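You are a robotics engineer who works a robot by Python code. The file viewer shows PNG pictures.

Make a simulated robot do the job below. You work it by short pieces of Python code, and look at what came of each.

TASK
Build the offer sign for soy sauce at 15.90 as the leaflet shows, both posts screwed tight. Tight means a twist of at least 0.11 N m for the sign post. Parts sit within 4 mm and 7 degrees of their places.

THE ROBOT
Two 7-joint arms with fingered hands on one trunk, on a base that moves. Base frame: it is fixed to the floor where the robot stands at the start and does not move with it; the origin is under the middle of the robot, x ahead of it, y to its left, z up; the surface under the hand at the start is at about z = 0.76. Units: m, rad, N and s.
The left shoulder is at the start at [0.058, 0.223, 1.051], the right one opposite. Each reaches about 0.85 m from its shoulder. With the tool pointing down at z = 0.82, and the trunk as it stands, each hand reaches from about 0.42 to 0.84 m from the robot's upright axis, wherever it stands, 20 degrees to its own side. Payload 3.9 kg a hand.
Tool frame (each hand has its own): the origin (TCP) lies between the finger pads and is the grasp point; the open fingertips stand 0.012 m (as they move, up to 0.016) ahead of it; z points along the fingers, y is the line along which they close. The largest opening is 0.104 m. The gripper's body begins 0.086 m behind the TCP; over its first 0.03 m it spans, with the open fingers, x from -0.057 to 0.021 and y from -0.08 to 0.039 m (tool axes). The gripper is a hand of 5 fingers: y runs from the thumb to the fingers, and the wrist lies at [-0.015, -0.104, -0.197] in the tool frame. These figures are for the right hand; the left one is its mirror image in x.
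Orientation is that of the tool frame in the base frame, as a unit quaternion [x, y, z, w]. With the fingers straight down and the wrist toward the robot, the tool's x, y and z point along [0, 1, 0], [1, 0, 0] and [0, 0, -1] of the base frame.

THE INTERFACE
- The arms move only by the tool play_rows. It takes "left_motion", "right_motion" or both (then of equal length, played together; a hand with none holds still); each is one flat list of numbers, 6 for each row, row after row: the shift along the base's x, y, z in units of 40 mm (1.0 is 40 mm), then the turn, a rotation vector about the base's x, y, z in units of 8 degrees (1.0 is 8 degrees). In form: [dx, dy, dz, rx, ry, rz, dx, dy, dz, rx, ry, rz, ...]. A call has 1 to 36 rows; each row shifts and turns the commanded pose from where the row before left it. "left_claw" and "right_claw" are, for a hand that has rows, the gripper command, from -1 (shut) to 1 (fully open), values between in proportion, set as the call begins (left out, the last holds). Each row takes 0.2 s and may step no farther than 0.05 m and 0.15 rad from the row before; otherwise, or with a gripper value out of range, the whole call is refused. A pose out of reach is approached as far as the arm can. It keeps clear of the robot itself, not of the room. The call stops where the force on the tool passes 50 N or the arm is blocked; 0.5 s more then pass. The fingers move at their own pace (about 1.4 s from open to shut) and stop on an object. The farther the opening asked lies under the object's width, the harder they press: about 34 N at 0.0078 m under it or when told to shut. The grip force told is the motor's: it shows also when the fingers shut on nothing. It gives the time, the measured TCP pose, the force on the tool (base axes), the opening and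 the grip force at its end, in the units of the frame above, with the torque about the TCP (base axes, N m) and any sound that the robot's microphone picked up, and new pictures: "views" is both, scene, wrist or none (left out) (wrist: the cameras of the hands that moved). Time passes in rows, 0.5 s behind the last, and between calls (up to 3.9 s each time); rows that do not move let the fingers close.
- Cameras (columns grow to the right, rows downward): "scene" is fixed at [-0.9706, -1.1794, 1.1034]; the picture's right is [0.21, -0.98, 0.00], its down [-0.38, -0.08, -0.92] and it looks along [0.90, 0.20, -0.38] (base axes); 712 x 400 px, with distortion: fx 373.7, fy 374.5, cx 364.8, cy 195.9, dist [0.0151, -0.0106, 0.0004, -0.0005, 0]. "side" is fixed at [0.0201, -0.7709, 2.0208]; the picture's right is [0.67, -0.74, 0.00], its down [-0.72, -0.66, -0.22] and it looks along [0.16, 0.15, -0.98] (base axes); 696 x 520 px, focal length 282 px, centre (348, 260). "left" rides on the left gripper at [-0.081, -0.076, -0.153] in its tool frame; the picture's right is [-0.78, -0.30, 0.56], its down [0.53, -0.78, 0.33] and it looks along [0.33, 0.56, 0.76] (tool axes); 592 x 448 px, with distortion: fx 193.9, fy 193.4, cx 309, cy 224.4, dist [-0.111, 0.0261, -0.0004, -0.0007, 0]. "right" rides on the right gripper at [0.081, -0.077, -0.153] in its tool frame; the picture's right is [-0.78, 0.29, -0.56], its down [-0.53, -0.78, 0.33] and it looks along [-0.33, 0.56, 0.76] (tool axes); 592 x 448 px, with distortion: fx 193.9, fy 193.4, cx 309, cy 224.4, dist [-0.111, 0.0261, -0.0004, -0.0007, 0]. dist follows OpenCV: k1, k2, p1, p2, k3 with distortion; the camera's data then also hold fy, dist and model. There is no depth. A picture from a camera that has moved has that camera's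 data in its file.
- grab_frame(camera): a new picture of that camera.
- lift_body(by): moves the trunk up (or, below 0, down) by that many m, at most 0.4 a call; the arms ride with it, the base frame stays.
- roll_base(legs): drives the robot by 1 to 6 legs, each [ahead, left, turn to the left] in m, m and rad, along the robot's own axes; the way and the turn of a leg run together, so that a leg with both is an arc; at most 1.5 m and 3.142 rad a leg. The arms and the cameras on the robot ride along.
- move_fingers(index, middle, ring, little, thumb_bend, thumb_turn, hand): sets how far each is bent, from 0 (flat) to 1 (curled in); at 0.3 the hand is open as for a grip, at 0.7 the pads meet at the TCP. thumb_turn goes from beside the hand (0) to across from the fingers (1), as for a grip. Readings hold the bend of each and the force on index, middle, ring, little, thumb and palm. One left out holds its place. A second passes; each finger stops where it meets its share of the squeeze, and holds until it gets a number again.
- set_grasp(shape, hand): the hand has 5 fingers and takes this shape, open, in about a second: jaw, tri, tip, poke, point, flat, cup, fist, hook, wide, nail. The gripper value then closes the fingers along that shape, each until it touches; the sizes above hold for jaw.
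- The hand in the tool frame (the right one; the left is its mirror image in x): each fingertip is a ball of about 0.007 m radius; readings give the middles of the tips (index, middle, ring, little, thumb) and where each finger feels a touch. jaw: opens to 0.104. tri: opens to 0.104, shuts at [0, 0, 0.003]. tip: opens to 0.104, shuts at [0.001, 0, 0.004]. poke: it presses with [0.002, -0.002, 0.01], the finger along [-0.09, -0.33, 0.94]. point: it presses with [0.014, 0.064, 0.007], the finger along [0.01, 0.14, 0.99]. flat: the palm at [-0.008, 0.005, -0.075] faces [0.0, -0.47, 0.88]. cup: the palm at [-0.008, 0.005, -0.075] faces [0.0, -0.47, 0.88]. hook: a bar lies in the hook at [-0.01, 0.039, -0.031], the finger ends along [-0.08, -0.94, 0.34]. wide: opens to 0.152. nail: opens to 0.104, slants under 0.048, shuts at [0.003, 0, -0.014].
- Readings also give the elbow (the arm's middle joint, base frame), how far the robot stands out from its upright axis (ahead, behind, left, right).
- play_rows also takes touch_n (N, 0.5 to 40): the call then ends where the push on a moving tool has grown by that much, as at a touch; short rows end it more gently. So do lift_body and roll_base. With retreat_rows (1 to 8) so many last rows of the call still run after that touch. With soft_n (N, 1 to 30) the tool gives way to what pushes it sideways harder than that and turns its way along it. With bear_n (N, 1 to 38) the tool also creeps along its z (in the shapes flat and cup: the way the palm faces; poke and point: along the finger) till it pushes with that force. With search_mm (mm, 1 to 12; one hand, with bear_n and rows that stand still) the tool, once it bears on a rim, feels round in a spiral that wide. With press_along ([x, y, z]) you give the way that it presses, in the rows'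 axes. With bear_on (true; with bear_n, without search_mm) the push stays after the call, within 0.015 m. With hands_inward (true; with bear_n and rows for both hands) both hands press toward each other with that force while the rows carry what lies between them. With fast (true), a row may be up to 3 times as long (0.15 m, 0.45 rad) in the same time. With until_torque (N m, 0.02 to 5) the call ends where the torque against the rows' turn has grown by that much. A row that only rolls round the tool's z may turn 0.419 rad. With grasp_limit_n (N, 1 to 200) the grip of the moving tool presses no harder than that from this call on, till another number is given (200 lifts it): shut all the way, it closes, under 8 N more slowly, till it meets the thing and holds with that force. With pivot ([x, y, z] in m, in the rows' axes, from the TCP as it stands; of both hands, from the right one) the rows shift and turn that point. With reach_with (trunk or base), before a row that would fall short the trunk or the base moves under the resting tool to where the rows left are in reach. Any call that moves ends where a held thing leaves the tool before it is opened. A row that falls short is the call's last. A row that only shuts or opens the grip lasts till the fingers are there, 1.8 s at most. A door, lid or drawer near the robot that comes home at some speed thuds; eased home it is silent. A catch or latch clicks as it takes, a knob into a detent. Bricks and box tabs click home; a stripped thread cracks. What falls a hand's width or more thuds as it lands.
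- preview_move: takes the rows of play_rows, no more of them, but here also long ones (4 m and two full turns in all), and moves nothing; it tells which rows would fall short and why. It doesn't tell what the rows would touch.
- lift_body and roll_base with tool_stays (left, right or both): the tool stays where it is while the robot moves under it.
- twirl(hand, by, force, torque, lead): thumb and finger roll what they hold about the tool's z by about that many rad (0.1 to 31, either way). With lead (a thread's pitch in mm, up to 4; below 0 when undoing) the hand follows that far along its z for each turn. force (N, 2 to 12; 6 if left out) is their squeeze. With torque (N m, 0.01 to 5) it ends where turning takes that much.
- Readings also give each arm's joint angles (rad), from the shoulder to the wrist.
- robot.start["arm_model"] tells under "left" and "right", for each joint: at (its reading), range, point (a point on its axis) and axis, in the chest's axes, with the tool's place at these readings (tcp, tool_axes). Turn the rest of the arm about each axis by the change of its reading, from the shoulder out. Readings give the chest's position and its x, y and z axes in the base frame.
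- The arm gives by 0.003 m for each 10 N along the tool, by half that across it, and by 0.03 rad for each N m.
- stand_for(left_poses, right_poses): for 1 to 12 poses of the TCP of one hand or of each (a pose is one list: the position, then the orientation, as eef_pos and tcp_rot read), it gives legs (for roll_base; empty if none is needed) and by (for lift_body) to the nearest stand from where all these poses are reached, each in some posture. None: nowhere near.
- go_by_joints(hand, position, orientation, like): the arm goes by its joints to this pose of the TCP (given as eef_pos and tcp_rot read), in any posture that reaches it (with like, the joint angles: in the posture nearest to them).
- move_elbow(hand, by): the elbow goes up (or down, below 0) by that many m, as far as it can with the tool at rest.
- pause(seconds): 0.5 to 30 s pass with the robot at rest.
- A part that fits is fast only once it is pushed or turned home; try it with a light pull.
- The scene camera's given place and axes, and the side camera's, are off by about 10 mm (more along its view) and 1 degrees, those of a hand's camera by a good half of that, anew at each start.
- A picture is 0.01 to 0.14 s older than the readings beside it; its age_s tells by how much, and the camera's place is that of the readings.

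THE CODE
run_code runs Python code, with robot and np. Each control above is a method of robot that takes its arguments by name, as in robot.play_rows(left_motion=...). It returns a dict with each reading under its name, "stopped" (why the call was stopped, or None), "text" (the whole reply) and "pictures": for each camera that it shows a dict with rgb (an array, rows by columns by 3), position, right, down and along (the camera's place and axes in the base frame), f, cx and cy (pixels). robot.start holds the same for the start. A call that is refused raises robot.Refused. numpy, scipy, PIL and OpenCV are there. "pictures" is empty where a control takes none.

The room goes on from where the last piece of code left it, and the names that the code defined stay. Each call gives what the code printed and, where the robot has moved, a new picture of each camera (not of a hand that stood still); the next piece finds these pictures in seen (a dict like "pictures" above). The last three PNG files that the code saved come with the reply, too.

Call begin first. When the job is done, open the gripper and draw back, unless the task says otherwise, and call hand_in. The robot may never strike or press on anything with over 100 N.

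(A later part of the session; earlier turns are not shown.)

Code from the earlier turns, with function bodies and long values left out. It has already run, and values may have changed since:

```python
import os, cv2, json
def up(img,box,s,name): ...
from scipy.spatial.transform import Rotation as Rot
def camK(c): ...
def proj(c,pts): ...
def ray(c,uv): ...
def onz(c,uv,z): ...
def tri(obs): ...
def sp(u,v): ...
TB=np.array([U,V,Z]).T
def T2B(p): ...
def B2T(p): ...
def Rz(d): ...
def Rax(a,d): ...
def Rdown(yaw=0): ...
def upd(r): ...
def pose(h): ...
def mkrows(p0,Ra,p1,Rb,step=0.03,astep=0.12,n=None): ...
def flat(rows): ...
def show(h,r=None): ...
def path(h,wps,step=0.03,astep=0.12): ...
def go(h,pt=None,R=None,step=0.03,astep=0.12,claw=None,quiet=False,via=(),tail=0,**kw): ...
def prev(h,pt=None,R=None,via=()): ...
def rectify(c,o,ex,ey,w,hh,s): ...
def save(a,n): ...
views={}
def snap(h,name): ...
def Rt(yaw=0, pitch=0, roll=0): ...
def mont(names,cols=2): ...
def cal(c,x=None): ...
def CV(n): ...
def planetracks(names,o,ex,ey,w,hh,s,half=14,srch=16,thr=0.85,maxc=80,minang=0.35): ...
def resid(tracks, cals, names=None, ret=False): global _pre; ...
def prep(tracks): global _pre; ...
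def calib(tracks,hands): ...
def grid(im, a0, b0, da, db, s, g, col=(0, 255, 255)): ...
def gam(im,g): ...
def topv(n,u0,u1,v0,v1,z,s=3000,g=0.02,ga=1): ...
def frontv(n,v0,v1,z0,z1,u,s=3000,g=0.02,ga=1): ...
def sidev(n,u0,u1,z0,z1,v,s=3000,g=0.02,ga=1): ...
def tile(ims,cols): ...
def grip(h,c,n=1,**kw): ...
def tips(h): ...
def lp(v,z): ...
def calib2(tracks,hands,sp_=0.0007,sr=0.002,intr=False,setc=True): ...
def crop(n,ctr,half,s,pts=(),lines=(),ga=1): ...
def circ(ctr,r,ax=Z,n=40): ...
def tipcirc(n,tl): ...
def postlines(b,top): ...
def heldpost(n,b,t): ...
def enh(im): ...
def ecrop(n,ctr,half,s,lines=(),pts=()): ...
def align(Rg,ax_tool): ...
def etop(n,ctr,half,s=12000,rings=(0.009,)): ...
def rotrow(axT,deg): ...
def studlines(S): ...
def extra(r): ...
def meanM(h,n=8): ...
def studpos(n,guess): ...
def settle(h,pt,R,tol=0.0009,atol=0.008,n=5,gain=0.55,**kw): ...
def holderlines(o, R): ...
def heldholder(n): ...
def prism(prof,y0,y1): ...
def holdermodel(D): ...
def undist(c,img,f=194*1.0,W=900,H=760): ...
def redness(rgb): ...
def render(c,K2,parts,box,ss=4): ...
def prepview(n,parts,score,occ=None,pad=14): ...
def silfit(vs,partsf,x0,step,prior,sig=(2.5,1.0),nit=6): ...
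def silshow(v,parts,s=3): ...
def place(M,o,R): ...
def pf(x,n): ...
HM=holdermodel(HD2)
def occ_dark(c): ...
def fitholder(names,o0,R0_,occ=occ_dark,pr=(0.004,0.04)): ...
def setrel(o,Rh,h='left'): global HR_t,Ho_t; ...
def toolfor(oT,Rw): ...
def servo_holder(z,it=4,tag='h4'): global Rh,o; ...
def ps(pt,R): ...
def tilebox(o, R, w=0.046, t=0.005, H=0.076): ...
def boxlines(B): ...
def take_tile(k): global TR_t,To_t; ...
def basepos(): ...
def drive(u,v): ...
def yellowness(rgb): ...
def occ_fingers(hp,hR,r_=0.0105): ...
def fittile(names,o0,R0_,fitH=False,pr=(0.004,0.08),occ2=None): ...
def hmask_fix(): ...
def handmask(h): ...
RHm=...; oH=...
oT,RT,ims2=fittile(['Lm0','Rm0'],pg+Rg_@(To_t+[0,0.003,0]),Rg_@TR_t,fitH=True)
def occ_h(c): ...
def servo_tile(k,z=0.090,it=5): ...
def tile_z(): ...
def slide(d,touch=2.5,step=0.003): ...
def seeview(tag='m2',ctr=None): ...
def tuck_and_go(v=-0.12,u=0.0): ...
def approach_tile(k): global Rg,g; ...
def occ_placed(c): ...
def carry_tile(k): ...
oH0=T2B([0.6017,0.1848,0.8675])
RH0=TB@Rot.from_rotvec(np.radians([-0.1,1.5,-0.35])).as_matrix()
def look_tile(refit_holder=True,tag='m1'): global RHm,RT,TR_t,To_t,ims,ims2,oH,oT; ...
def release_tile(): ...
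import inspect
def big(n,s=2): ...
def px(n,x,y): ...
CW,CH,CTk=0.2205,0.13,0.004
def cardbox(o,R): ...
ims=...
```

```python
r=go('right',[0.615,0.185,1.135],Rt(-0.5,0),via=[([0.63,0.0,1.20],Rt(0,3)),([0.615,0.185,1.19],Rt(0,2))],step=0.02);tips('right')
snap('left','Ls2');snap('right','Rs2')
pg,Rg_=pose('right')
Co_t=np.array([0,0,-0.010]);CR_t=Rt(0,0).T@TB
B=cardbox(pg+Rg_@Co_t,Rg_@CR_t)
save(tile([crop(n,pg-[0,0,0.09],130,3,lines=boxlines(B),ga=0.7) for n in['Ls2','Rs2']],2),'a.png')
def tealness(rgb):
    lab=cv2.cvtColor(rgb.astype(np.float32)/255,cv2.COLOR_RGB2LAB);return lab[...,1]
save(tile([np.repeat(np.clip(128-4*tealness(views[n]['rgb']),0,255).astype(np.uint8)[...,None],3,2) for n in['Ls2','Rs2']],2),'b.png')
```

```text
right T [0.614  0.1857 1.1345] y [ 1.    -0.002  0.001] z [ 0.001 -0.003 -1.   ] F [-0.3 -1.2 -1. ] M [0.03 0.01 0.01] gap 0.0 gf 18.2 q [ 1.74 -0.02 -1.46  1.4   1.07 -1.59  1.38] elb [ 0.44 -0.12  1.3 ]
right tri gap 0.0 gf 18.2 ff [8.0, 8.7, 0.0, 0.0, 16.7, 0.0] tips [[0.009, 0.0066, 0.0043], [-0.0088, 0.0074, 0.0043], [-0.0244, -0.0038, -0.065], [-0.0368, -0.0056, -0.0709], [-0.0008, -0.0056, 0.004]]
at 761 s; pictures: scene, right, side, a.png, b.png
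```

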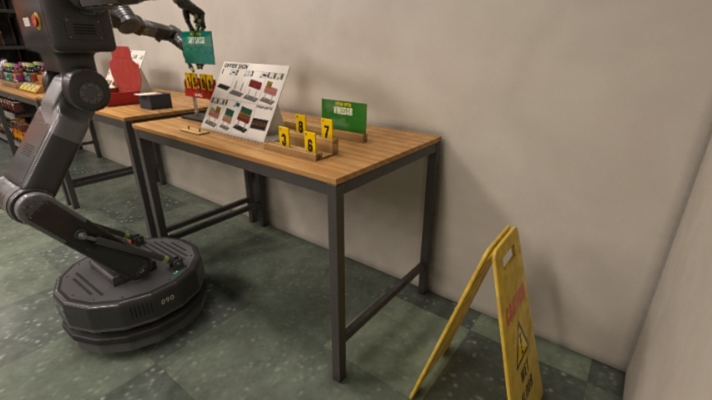

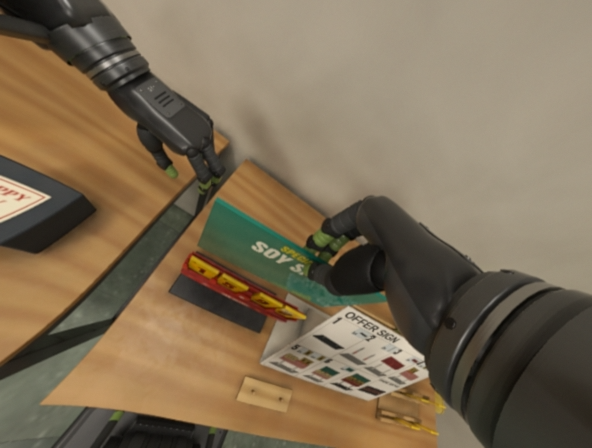

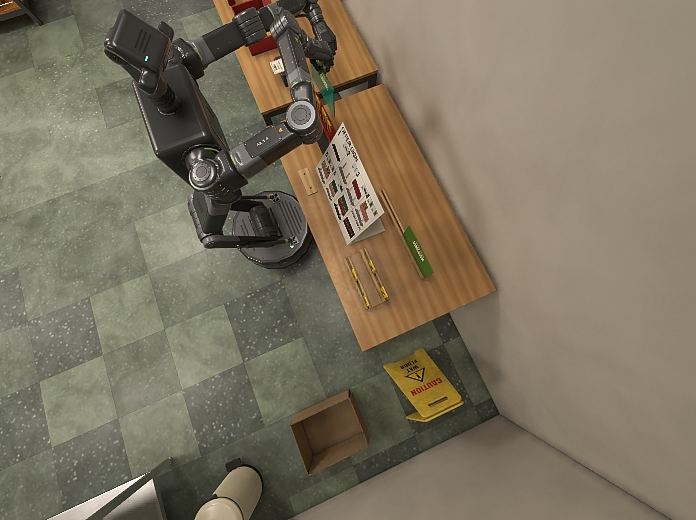

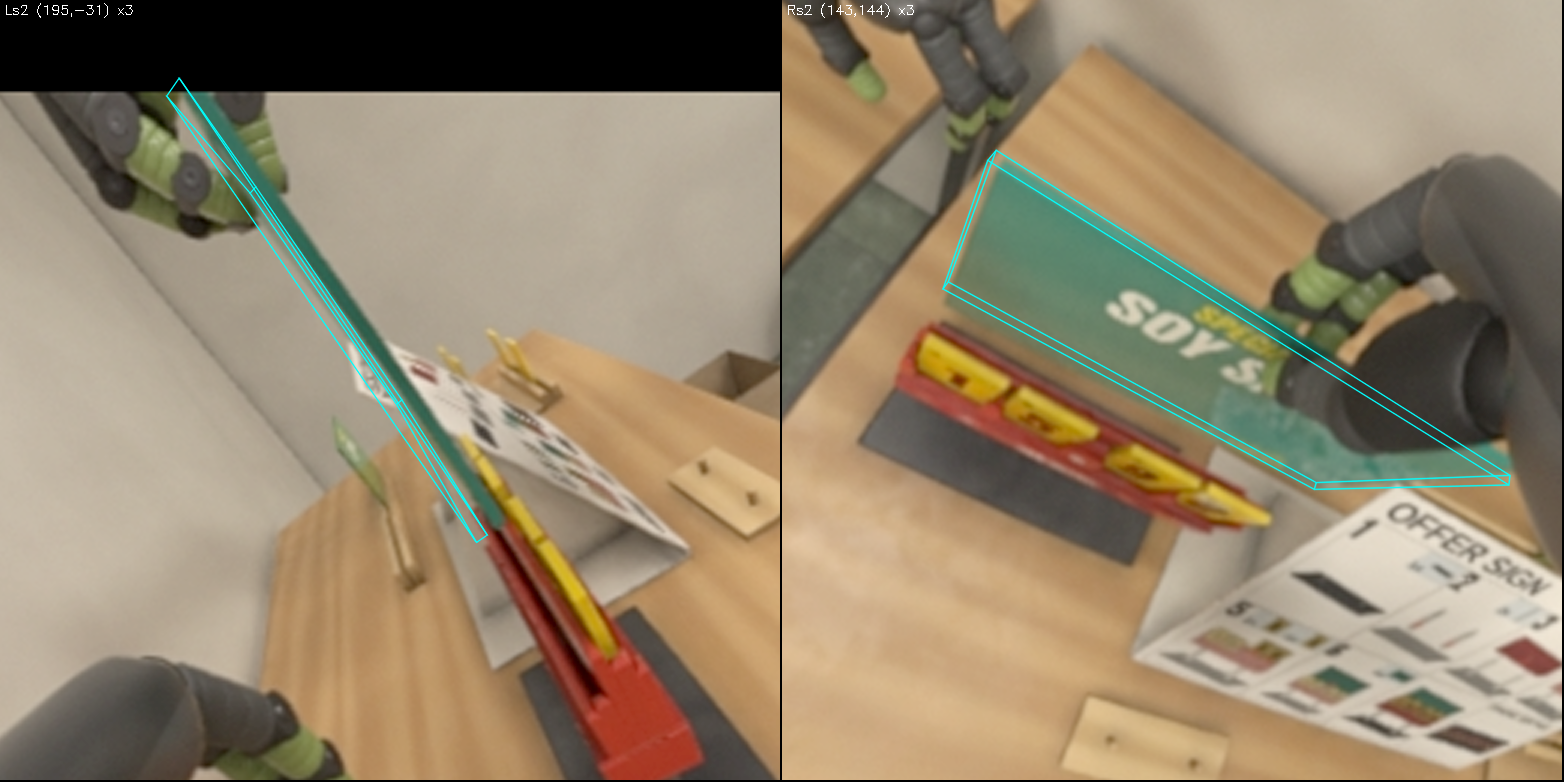

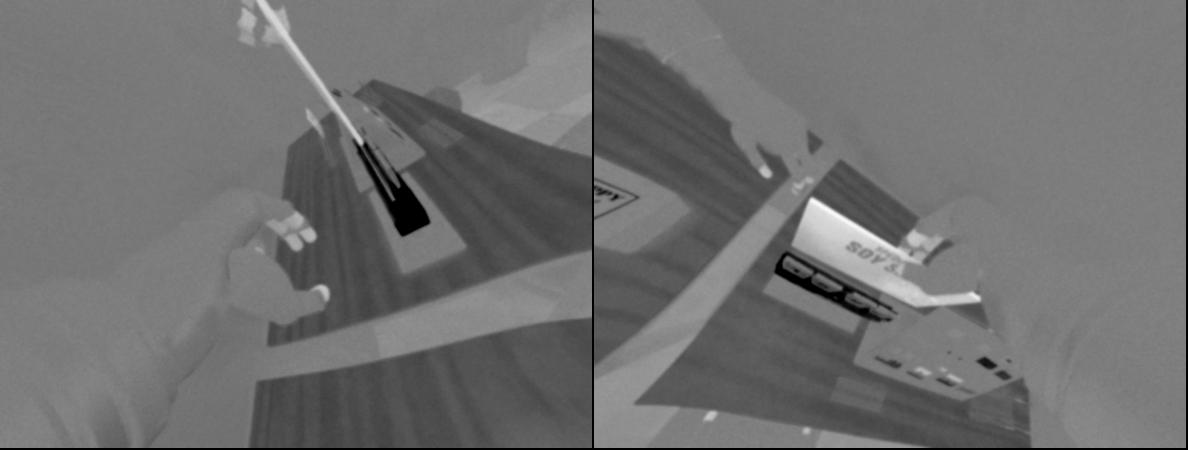

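```python
def tealscore(rgb):
    a=tealness(rgb);a=-cv2.morphologyEx(-a,cv2.MORPH_CLOSE,np.ones((5,5),np.uint8))
    return np.clip((3-a)/16,0,1)
def occ_c(hp,hR,r_=0.0125):
    f=occ_fingers(hp,hR,r_)
    def g_(c):
        m=f(c)
        if c.get('hand')=='left':
            lab=cv2.cvtColor(c['rgb'].astype(np.float32)/255,cv2.COLOR_RGB2LAB)
            m=m|cv2.dilate(((lab[...,1]<-4)&(lab[...,2]>14)).astype(np.uint8)*255,np.ones((3,3),np.uint8))
        return m
    return g_
def fitcard(names,o0,R0_,hp=None,fitdim=False,pr=(0.004,0.06)):
    global CH,CTk
    hp=hp or pose('right');occ=occ_c(*hp)
    def pf(x,n): return [tilebox(o0+x[:3],Rot.from_rotvec(x[3:6]).as_matrix()@R0_,w=CW,t=CTk+x[7],H=CH+x[6])]
    x0=np.zeros(8)
    vs=[prepview(n,pf(x0,n),tealscore,occ,pad=14) for n in names]
    x,sd=silfit(vs,pf,x0,[0.0006]*3+[0.005]*3+[0.001,0.0005],[pr[0]]*3+[pr[1]]*3+([0.006,0.001] if fitdim else [1e-5,1e-5]),sig=(4,2,1.0))
    o=o0+x[:3];R=Rot.from_rotvec(x[3:6]).as_matrix()@R0_
    print('card top',B2T(o),'rot',np.degrees(Rot.from_matrix(TB.T@R).as_rotvec()).round(2),'bottom',B2T(o-R[:,2]*(CH+x[6])),'H',round(CH+x[6],4),'t',round(CTk+x[7],4),'sd',np.r_[sd[:3]*1000,np.degrees(sd[3:6]),sd[6]*1000].round(2))
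    return o,R,[silshow(v,pf(x,v['n']),3) for v in vs]
oC,RC,ims=fitcard(['Ls2','Rs2'],pg+Rg_@Co_t,Rax(T2B([0,1,0]),1.5)@Rg_@CR_t,fitdim=True)
save(tile(ims,2),'a.png')
o_=[]
for k in 'jk':
    c=views['Rc_'+k];hp=(c['tp'],c['tR'])
    a,b,im=fitcard(['Lc_'+k,'Rc_'+k],hp[0]+hp[1]@Co_t,Rax(T2B([0,1,0]),1.5)@hp[1]@CR_t,hp=hp,fitdim=True);o_+=im
    print('in hand',hp[1].T@(a-hp[0]),np.degrees(Rot.from_matrix(CR_t.T@hp[1].T@b).as_rotvec()).round(2))
print('in hand now',Rg_.T@(oC-pg),np.degrees(Rot.from_matrix(CR_t.T@Rg_.T@RC).as_rotvec()).round(2))
save(tile(o_,2),'b.png')
```

```text
card top [0.614  0.1821 1.1507] rot [-0.9   1.56  1.48] bottom [0.6107 0.1801 1.0257] H 0.1251 t 0.0047 sd [0.34 0.33 0.88 0.37 0.26 0.12 1.43]
card top [ 0.7231 -0.3178  1.0614] rot [-0.2   5.12  3.74] bottom [ 0.7116 -0.3187  0.9325] H 0.1294 t 0.0042 sd [1.   0.39 1.64 0.41 0.78 0.24 3.96]
in hand [-0.002   0.0016 -0.0125] [-0.32  2.96  4.03]
card top [ 0.7023 -0.3191  1.2153] rot [-0.63 -2.54  3.11] bottom [ 0.7084 -0.3204  1.0798] H 0.1356 t 0.004 sd [0.89 0.41 1.3  0.34 0.5  0.23 2.18]
in hand [-0.0024  0.0028 -0.0125] [-0.41  2.61  3.87]
in hand now [-0.0037  0.     -0.0162] [-0.74  1.59  1.62]
at 761 s; pictures: a.png, b.png
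```

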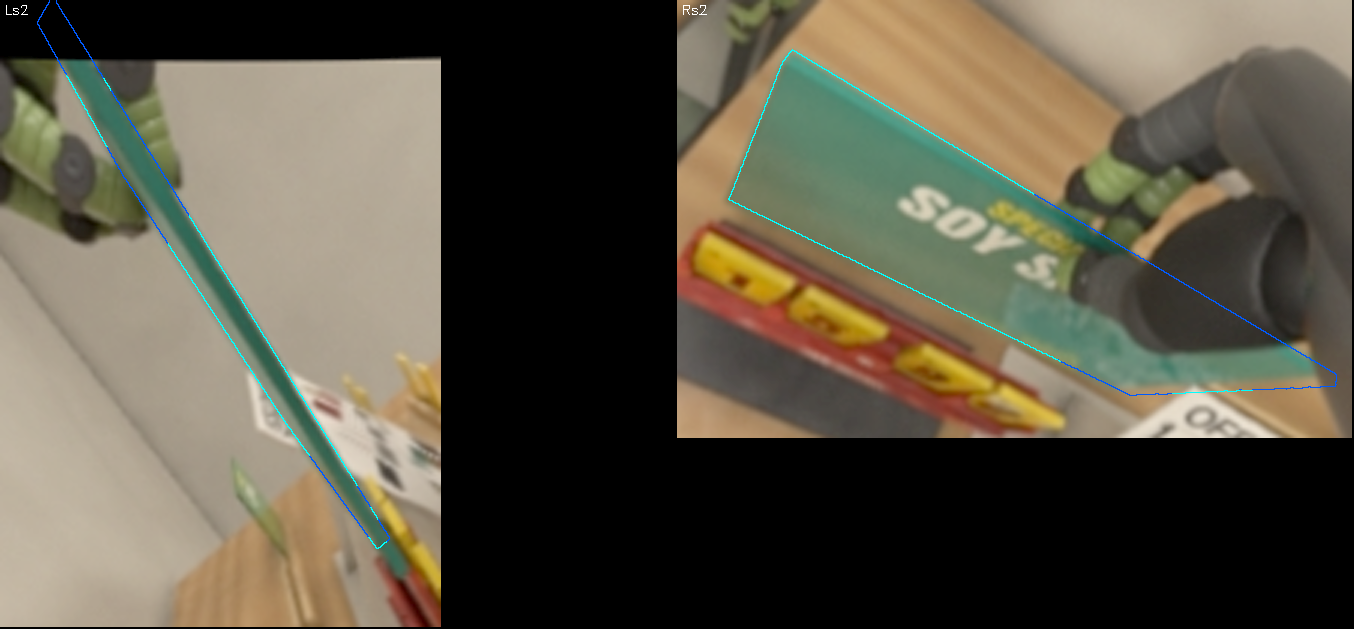

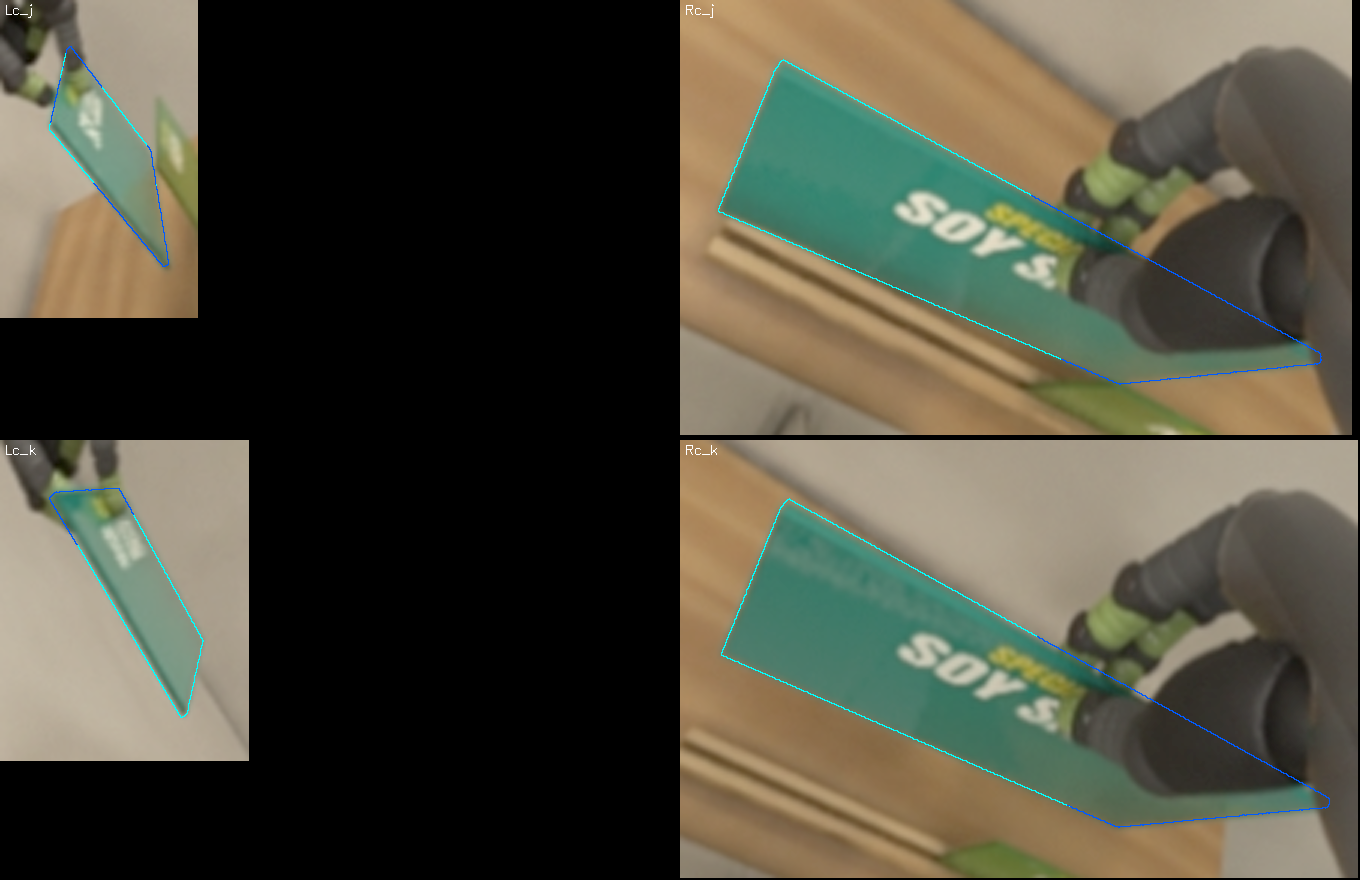

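```python
CH=0.135;CTk=0.004
Co_t=np.array([-0.0022,0.001,-0.0125]);CR_t=Rt(0,0).T@TB@Rot.from_rotvec(np.radians([-0.4,2.2,2.5])).as_matrix()
go('right',[0.622,0.187,1.11],Rt(-2.5,-1),step=0.01,astep=0.03)
go('left',[0.54,0.42,0.98],Rt(-62,24),via=[([0.66,0.43,1.0],Rt(-78,18))])
def occ_hc(c):
    pg,Rg_=pose('right');m=cv2.dilate((yellowness(c['rgb'])>0.5).astype(np.uint8)*255,np.ones((5,5),np.uint8))
    B=tilebox(pg+Rg_@Co_t,Rg_@CR_t,w=CW+0.004,t=0.008,H=CH+0.003)
    cv2.fillConvexPoly(m,cv2.convexHull(np.round(proj(c,B)).astype(np.int32)),255);return m
def look_card(tag='s3'):
    global oC,RC,oH,RHm,Co_t,CR_t,ims,ims2
    snap('left','L'+tag);snap('right','R'+tag);nm=['L'+tag,'R'+tag]
    oH,RHm,ims=fitholder(nm,oH0,RH0,occ=occ_hc,pr=(0.002,0.002))
    pg,Rg_=pose('right');oC,RC,ims2=fitcard(nm,pg+Rg_@Co_t,Rg_@CR_t)
    Co_t=Rg_.T@(oC-pg);CR_t=Rg_.T@RC
    print('  in hand',Co_t,np.degrees(Rot.from_matrix(TB.T@Rt(0,0)@CR_t).as_rotvec()).round(2))
    card_h()
def card_h():
    pg,Rg_=pose('right');o=pg+Rg_@Co_t;R=Rg_@CR_t
    print('  BL',RHm.T@(o+R@[0,CW/2,-CH]-oH),'BR',RHm.T@(o+R@[0,-CW/2,-CH]-oH),'rel rot',np.degrees(Rot.from_matrix(RHm.T@R).as_rotvec()).round(2))
look_card();save(tile(ims+ims2,2),'a.png')
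```

```text
right T [0.6224 0.1864 1.1095] y [ 0.999 -0.048 -0.019] z [-0.019  0.001 -1.   ] F [-0.8  1.4 -0.4] M [0.03 0.03 0.05] gap 0.0 gf 18.2 q [ 1.7  -0.04 -1.48  1.35  1.04 -1.58  1.42] elb [ 0.44 -0.12  1.28]
left T [0.5387 0.4202 0.9771] y [ 0.428 -0.806  0.409] z [ 0.192 -0.361 -0.912] F [ 0.1 -0.8  0.3] M [-0.    0.01  0.02] gap 0.0414 gf 0.1 q [ 0.31  1.31 -0.43  1.62  2.33 -0.96 -1.32] elb [0.17 0.61 1.16]
holder [0.6016 0.1838 0.8661] rot(u,v,z) deg [-0.08  1.5  -0.38] holes [0.6021 0.2538 0.866 ] [0.6012 0.1138 0.8662]
card top [0.6218 0.1854 1.1241] rot [-1.59  2.91 -2.9 ] bottom [0.6149 0.1818 0.9893] H 0.135 t 0.004 sd [0.26 0.29 0.33 0.19 0.18 0.12 0.01]
  in hand [-0.001  -0.0003 -0.0143] [-1.69  1.94 -0.14]
  BL [0.0149 0.1081 0.1206] BR [ 0.0052 -0.1121  0.1265] rel rot [-1.48  1.4  -2.53]
at 765 s; pictures: scene, right, left, side, a.png
```

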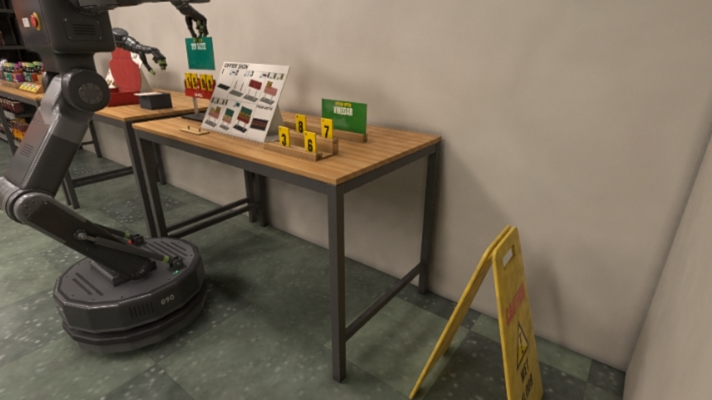

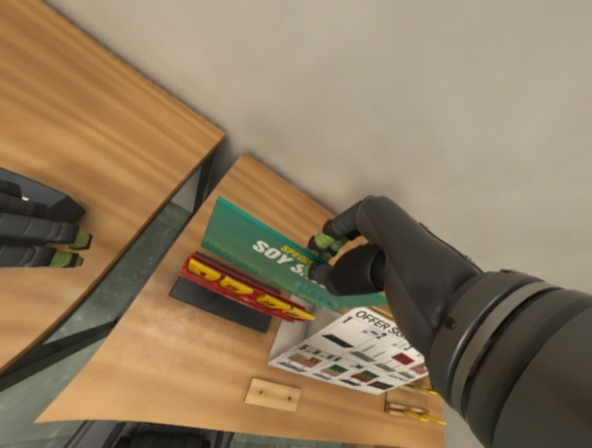

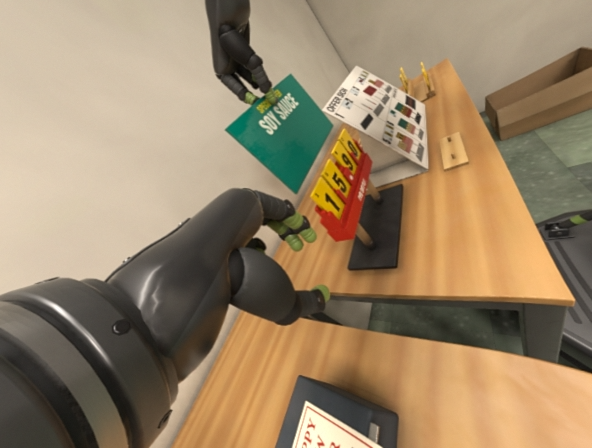

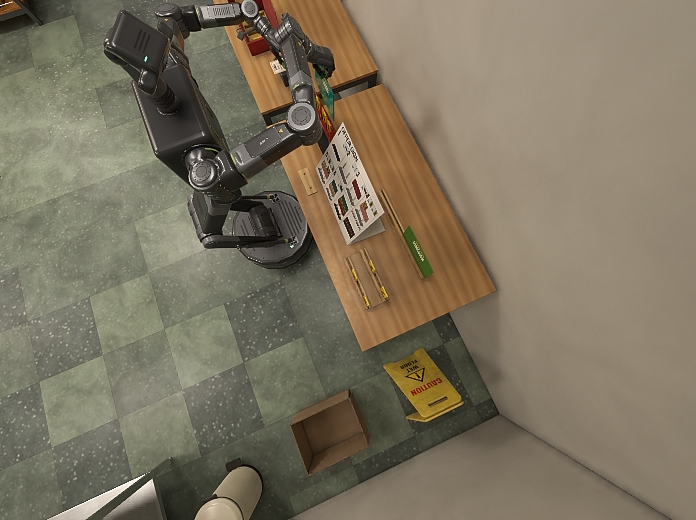

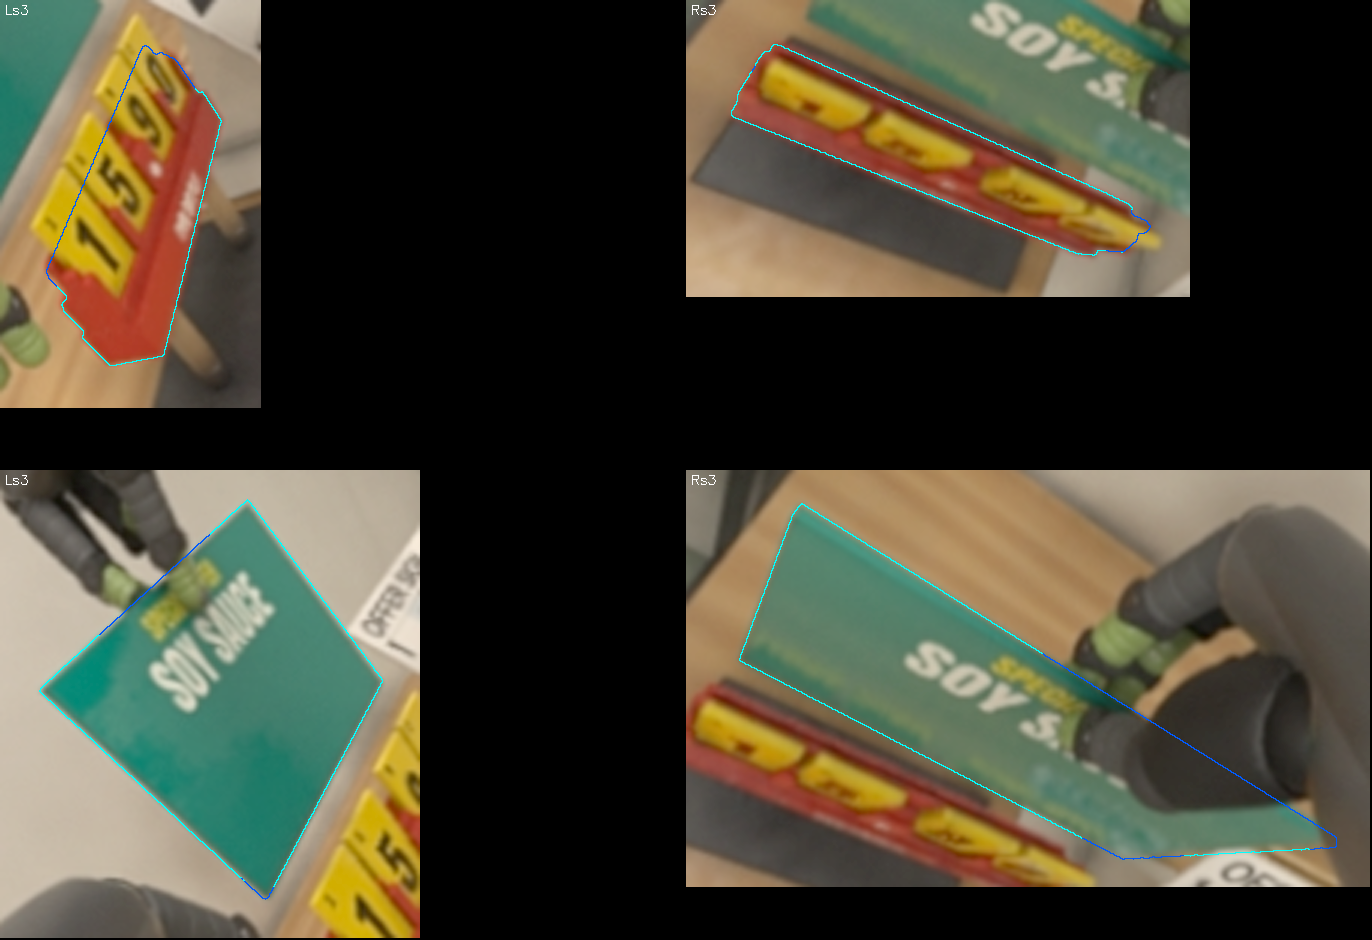

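```python
def card_to(b,rel,Cn=None,**kw):
    # b: bottom centre in holder frame, rel: rot deg; Cn nominal in-hand rot
    Cn=CR_t if Cn is None else Cn
    Rcard=RHm@Rot.from_rotvec(np.radians(rel)).as_matrix();Rt_=Rcard@Cn.T
    top=oH+RHm@np.array(b)+Rcard[:,2]*CH;p=top-Rt_@Co_t
    return B2T(p),Rt_
def nomC(roll=-1.4,pit=2.0,yaw=1.5): return Rt(0,0).T@TB@Rot.from_rotvec(np.radians([roll,pit,yaw])).as_matrix()
p_,R_=card_to([0.016,0,0.115],[0,4,0],nomC())
go('right',p_,R_,step=0.006,astep=0.02,quiet=True)
p_,R_=card_to([0.016,0,0.072],[0,4,0],nomC())
r=go('right',p_,R_,step=0.006,touch_n=2.5)
look_card('s4');save(tile(ims+ims2,2),'a.png')
```

```text
right T [0.6313 0.1859 1.057 ] y [ 0.998 -0.03  -0.061] z [-0.06   0.021 -0.998] F [-0.  -0.2  0.2] M [ 0.02  0.01 -0.01] gap 0.0 gf 18.1 q [ 1.59 -0.02 -1.52  1.32  1.   -1.48  1.39] elb [ 0.45 -0.13  1.25]
holder [0.6022 0.1833 0.8652] rot(u,v,z) deg [-0.1   1.49 -0.33] holes [0.6026 0.2533 0.8651] [0.6018 0.1133 0.8654]
card top [0.6313 0.1832 1.0733] rot [-0.21  3.57 -0.75] bottom [0.6229 0.1827 0.9385] H 0.135 t 0.004 sd [0.34 0.32 0.54 0.24 0.23 0.16 0.01]
  in hand [-0.0024 -0.0009 -0.0163] [-1.4   0.08  0.93]
  BL [0.0196 0.1097 0.0736] BR [ 0.018  -0.1108  0.074 ] rel rot [-0.12  2.08 -0.42]
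at 768 s; pictures: scene, right, side, a.png
```

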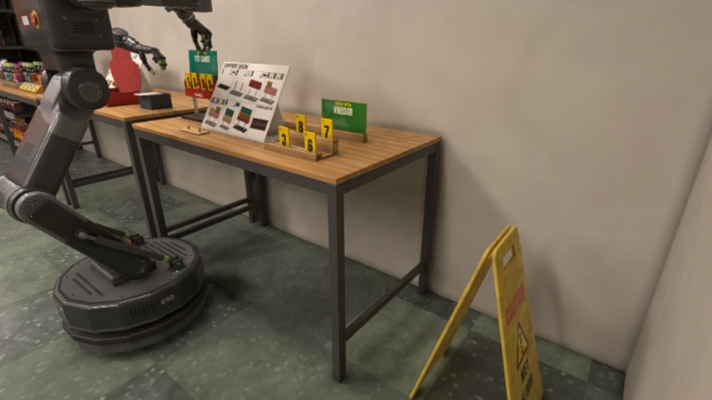

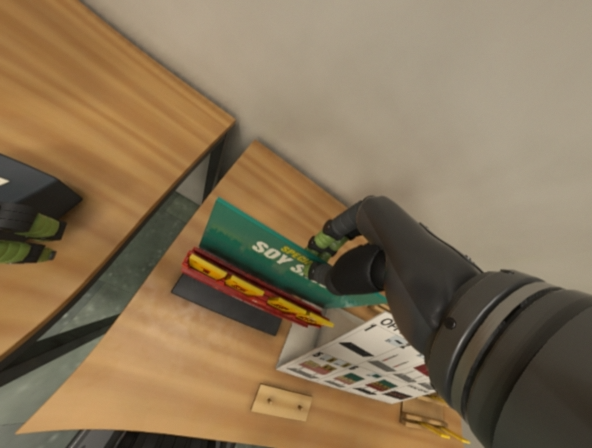

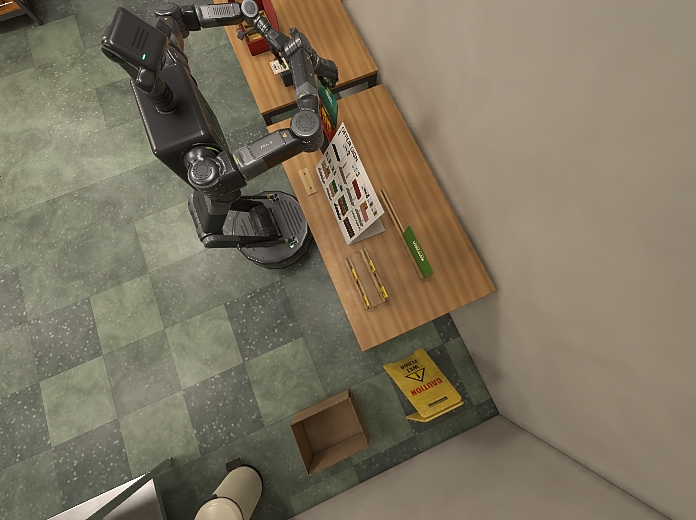

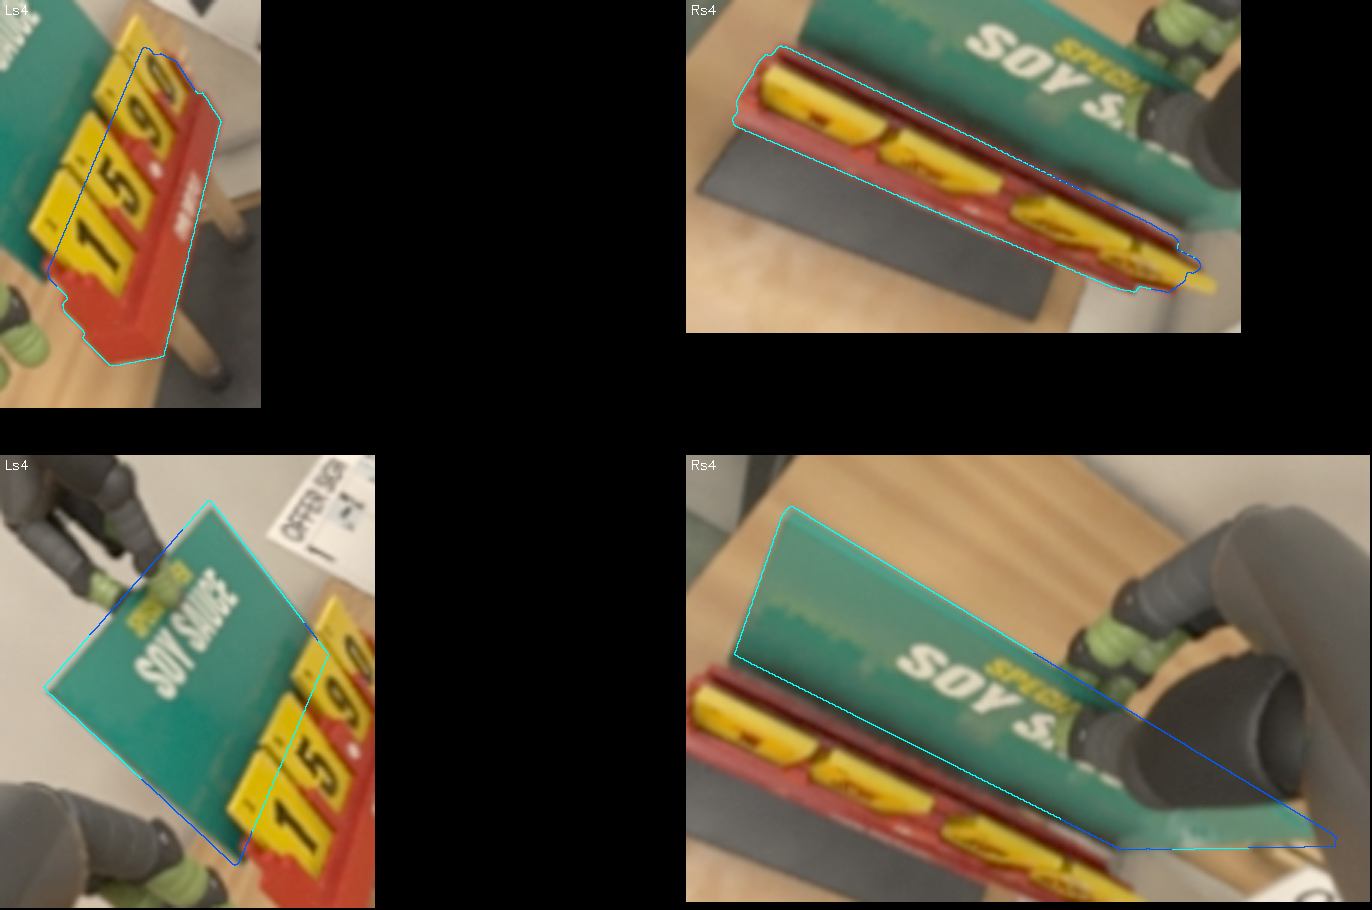

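```python
Co_t=np.array([-0.0015,-0.0003,-0.0143]);CR_t=nomC(-1.45,2.0,1.0)
go('left',[0.695,0.365,0.985],Rt(-85,18),via=[([0.66,0.43,1.0],Rt(-78,18))])
def inl(tag):
    snap('left','L'+tag);snap('right','R'+tag)
    a=gam(rectify(CV('L'+tag),oH+RHm@[-0.04,0.1137,0.16],RHm[:,0],-RHm[:,2],0.09,0.17,5000),0.6);a=grid(a,-0.04,0.16,1,-1,5000,0.01)
    b=gam(rectify(CV('L'+tag),oH+RHm@[-0.04,-0.14,0.057],RHm[:,0],RHm[:,1],0.09,0.28,3000),0.5);b=grid(b,-0.04,-0.14,1,1,3000,0.01)
    save(tile([a,b,crop('L'+tag,oH+RHm@[0.005,0.06,0.07],60,7,ga=0.6)],3),'a.png')
inl('s5');card_h()
```

```text
left T [0.6973 0.3651 0.9853] y [ 0.089 -0.946  0.311] z [ 0.025 -0.31  -0.95 ] F [0.3 0.7 0.6] M [0.01 0.02 0.  ] gap 0.0414 gf 0.1 q [ 1.24  0.52 -0.74  0.44  1.82 -1.66 -1.65] elb [0.4  0.45 1.16]
  BL [0.0145 0.1119 0.0729] BR [ 0.0133 -0.1086  0.0719] rel rot [ 0.27  4.42 -0.31]
at 770 s; pictures: scene, left, side
```

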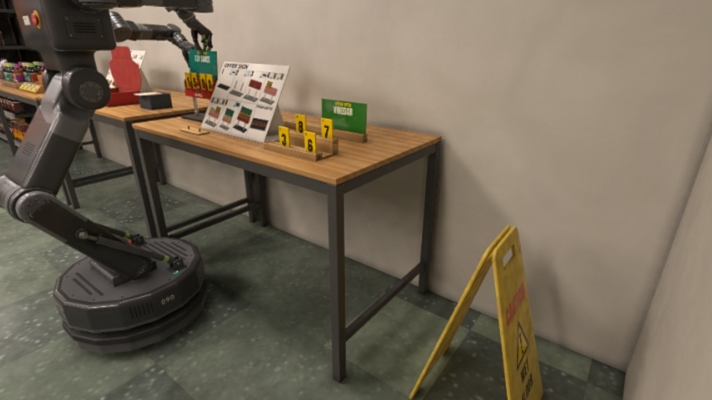

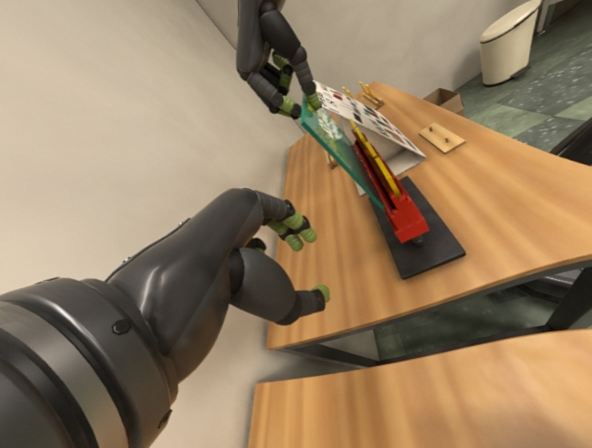

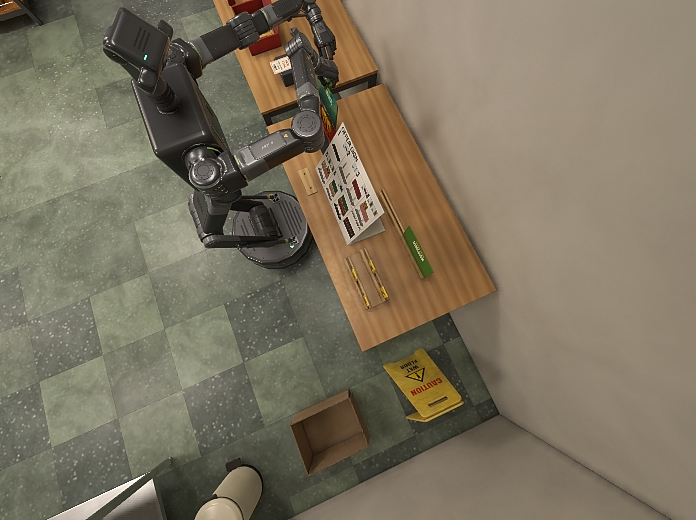

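```python
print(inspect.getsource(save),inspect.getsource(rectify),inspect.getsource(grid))
def inl_im(tag):
    a=gam(rectify(CV('L'+tag),oH+RHm@[-0.04,0.1137,0.16],RHm[:,0],-RHm[:,2],0.09,0.17,5000),0.6);a=grid(a,-0.04,0.16,1,-1,5000,0.01)
    b=gam(rectify(CV('L'+tag),oH+RHm@[-0.04,-0.14,0.057],RHm[:,0],RHm[:,1],0.09,0.28,3000),0.5);b=grid(b,-0.04,-0.14,1,1,3000,0.01)
    c=crop('L'+tag,oH+RHm@[0.005,0.06,0.07],60,7,ga=0.6)
    im=np.zeros((850,a.shape[1]+b.shape[1]+c.shape[1],3),np.uint8);x=0
    for q in(a,b,c): im[:q.shape[0],x:x+q.shape[1]]=q[:850];x+=q.shape[1]
    return im
im=inl_im('s5');print(im.shape);save(im,'d.png')
```

```text
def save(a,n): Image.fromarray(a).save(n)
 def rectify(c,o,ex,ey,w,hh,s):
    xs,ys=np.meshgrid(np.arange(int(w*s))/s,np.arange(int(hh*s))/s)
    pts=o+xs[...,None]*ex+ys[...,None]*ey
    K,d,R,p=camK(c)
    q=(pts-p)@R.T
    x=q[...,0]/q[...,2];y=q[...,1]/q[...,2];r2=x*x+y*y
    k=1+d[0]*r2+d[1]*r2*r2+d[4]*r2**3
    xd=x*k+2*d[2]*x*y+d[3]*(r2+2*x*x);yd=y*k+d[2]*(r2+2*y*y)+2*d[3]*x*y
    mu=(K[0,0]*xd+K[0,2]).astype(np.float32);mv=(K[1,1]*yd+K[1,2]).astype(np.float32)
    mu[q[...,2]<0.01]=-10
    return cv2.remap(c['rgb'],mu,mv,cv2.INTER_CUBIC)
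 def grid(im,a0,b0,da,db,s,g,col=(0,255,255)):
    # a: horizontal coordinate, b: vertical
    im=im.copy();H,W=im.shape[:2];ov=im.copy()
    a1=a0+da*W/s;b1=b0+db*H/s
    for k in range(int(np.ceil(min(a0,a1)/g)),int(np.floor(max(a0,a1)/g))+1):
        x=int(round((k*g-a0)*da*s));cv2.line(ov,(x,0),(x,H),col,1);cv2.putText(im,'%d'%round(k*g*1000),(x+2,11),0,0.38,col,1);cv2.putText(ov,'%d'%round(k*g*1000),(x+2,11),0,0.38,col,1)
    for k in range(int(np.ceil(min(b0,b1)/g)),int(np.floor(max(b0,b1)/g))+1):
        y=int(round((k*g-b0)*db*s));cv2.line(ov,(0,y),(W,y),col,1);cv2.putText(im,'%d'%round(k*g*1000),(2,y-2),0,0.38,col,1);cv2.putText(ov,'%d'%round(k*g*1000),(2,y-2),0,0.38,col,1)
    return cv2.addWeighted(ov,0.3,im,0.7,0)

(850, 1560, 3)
at 770 s; pictures: d.png
```

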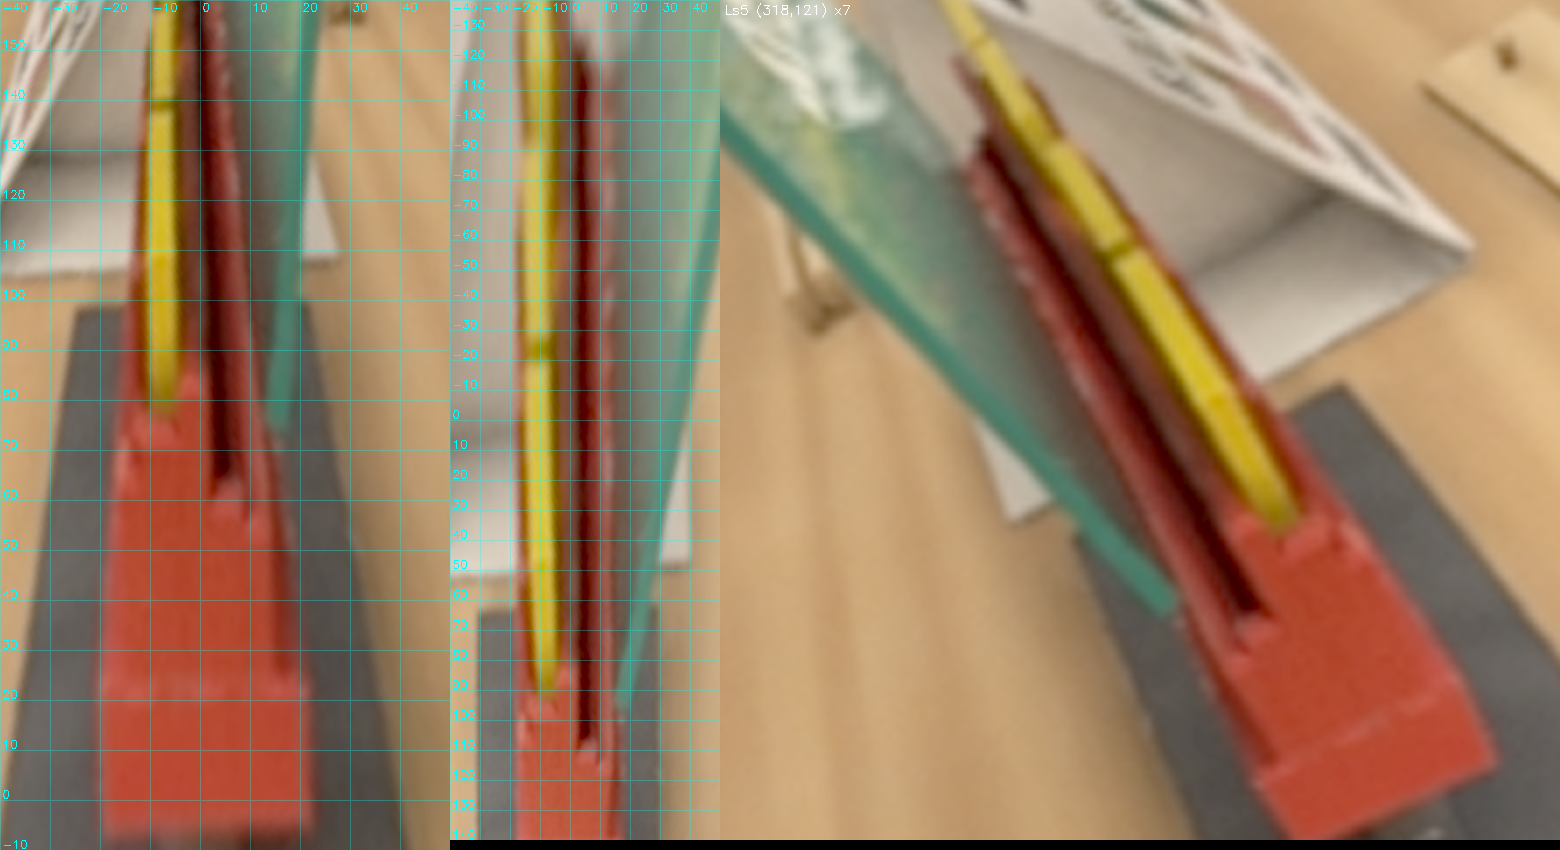

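```python
pg,Rg_=pose('right')
r=go('right',B2T(pg+RHm@[-0.0135,-0.001,-0.005]),None,step=0.003,touch_n=2.5,tail=2)
snap('left','Ls6');snap('right','Rs6');card_h();save(inl_im('s6'),'d.png')
```

```text
right T [0.6155 0.1851 1.0531] y [ 0.997 -0.029 -0.068] z [-0.068  0.028 -0.997] F [ 0.2  0.4 -0.8] M [ 0.02 -0.02 -0.03] gap 0.0 gf 17.9 q [ 1.58 -0.01 -1.52  1.39  1.   -1.51  1.44] elb [ 0.45 -0.13  1.24]
  BL [-0.0011  0.1105  0.0683] BR [-0.0024 -0.11    0.0673] rel rot [ 0.27  4.42 -0.31]
at 772 s; pictures: scene, right, side, d.png
```

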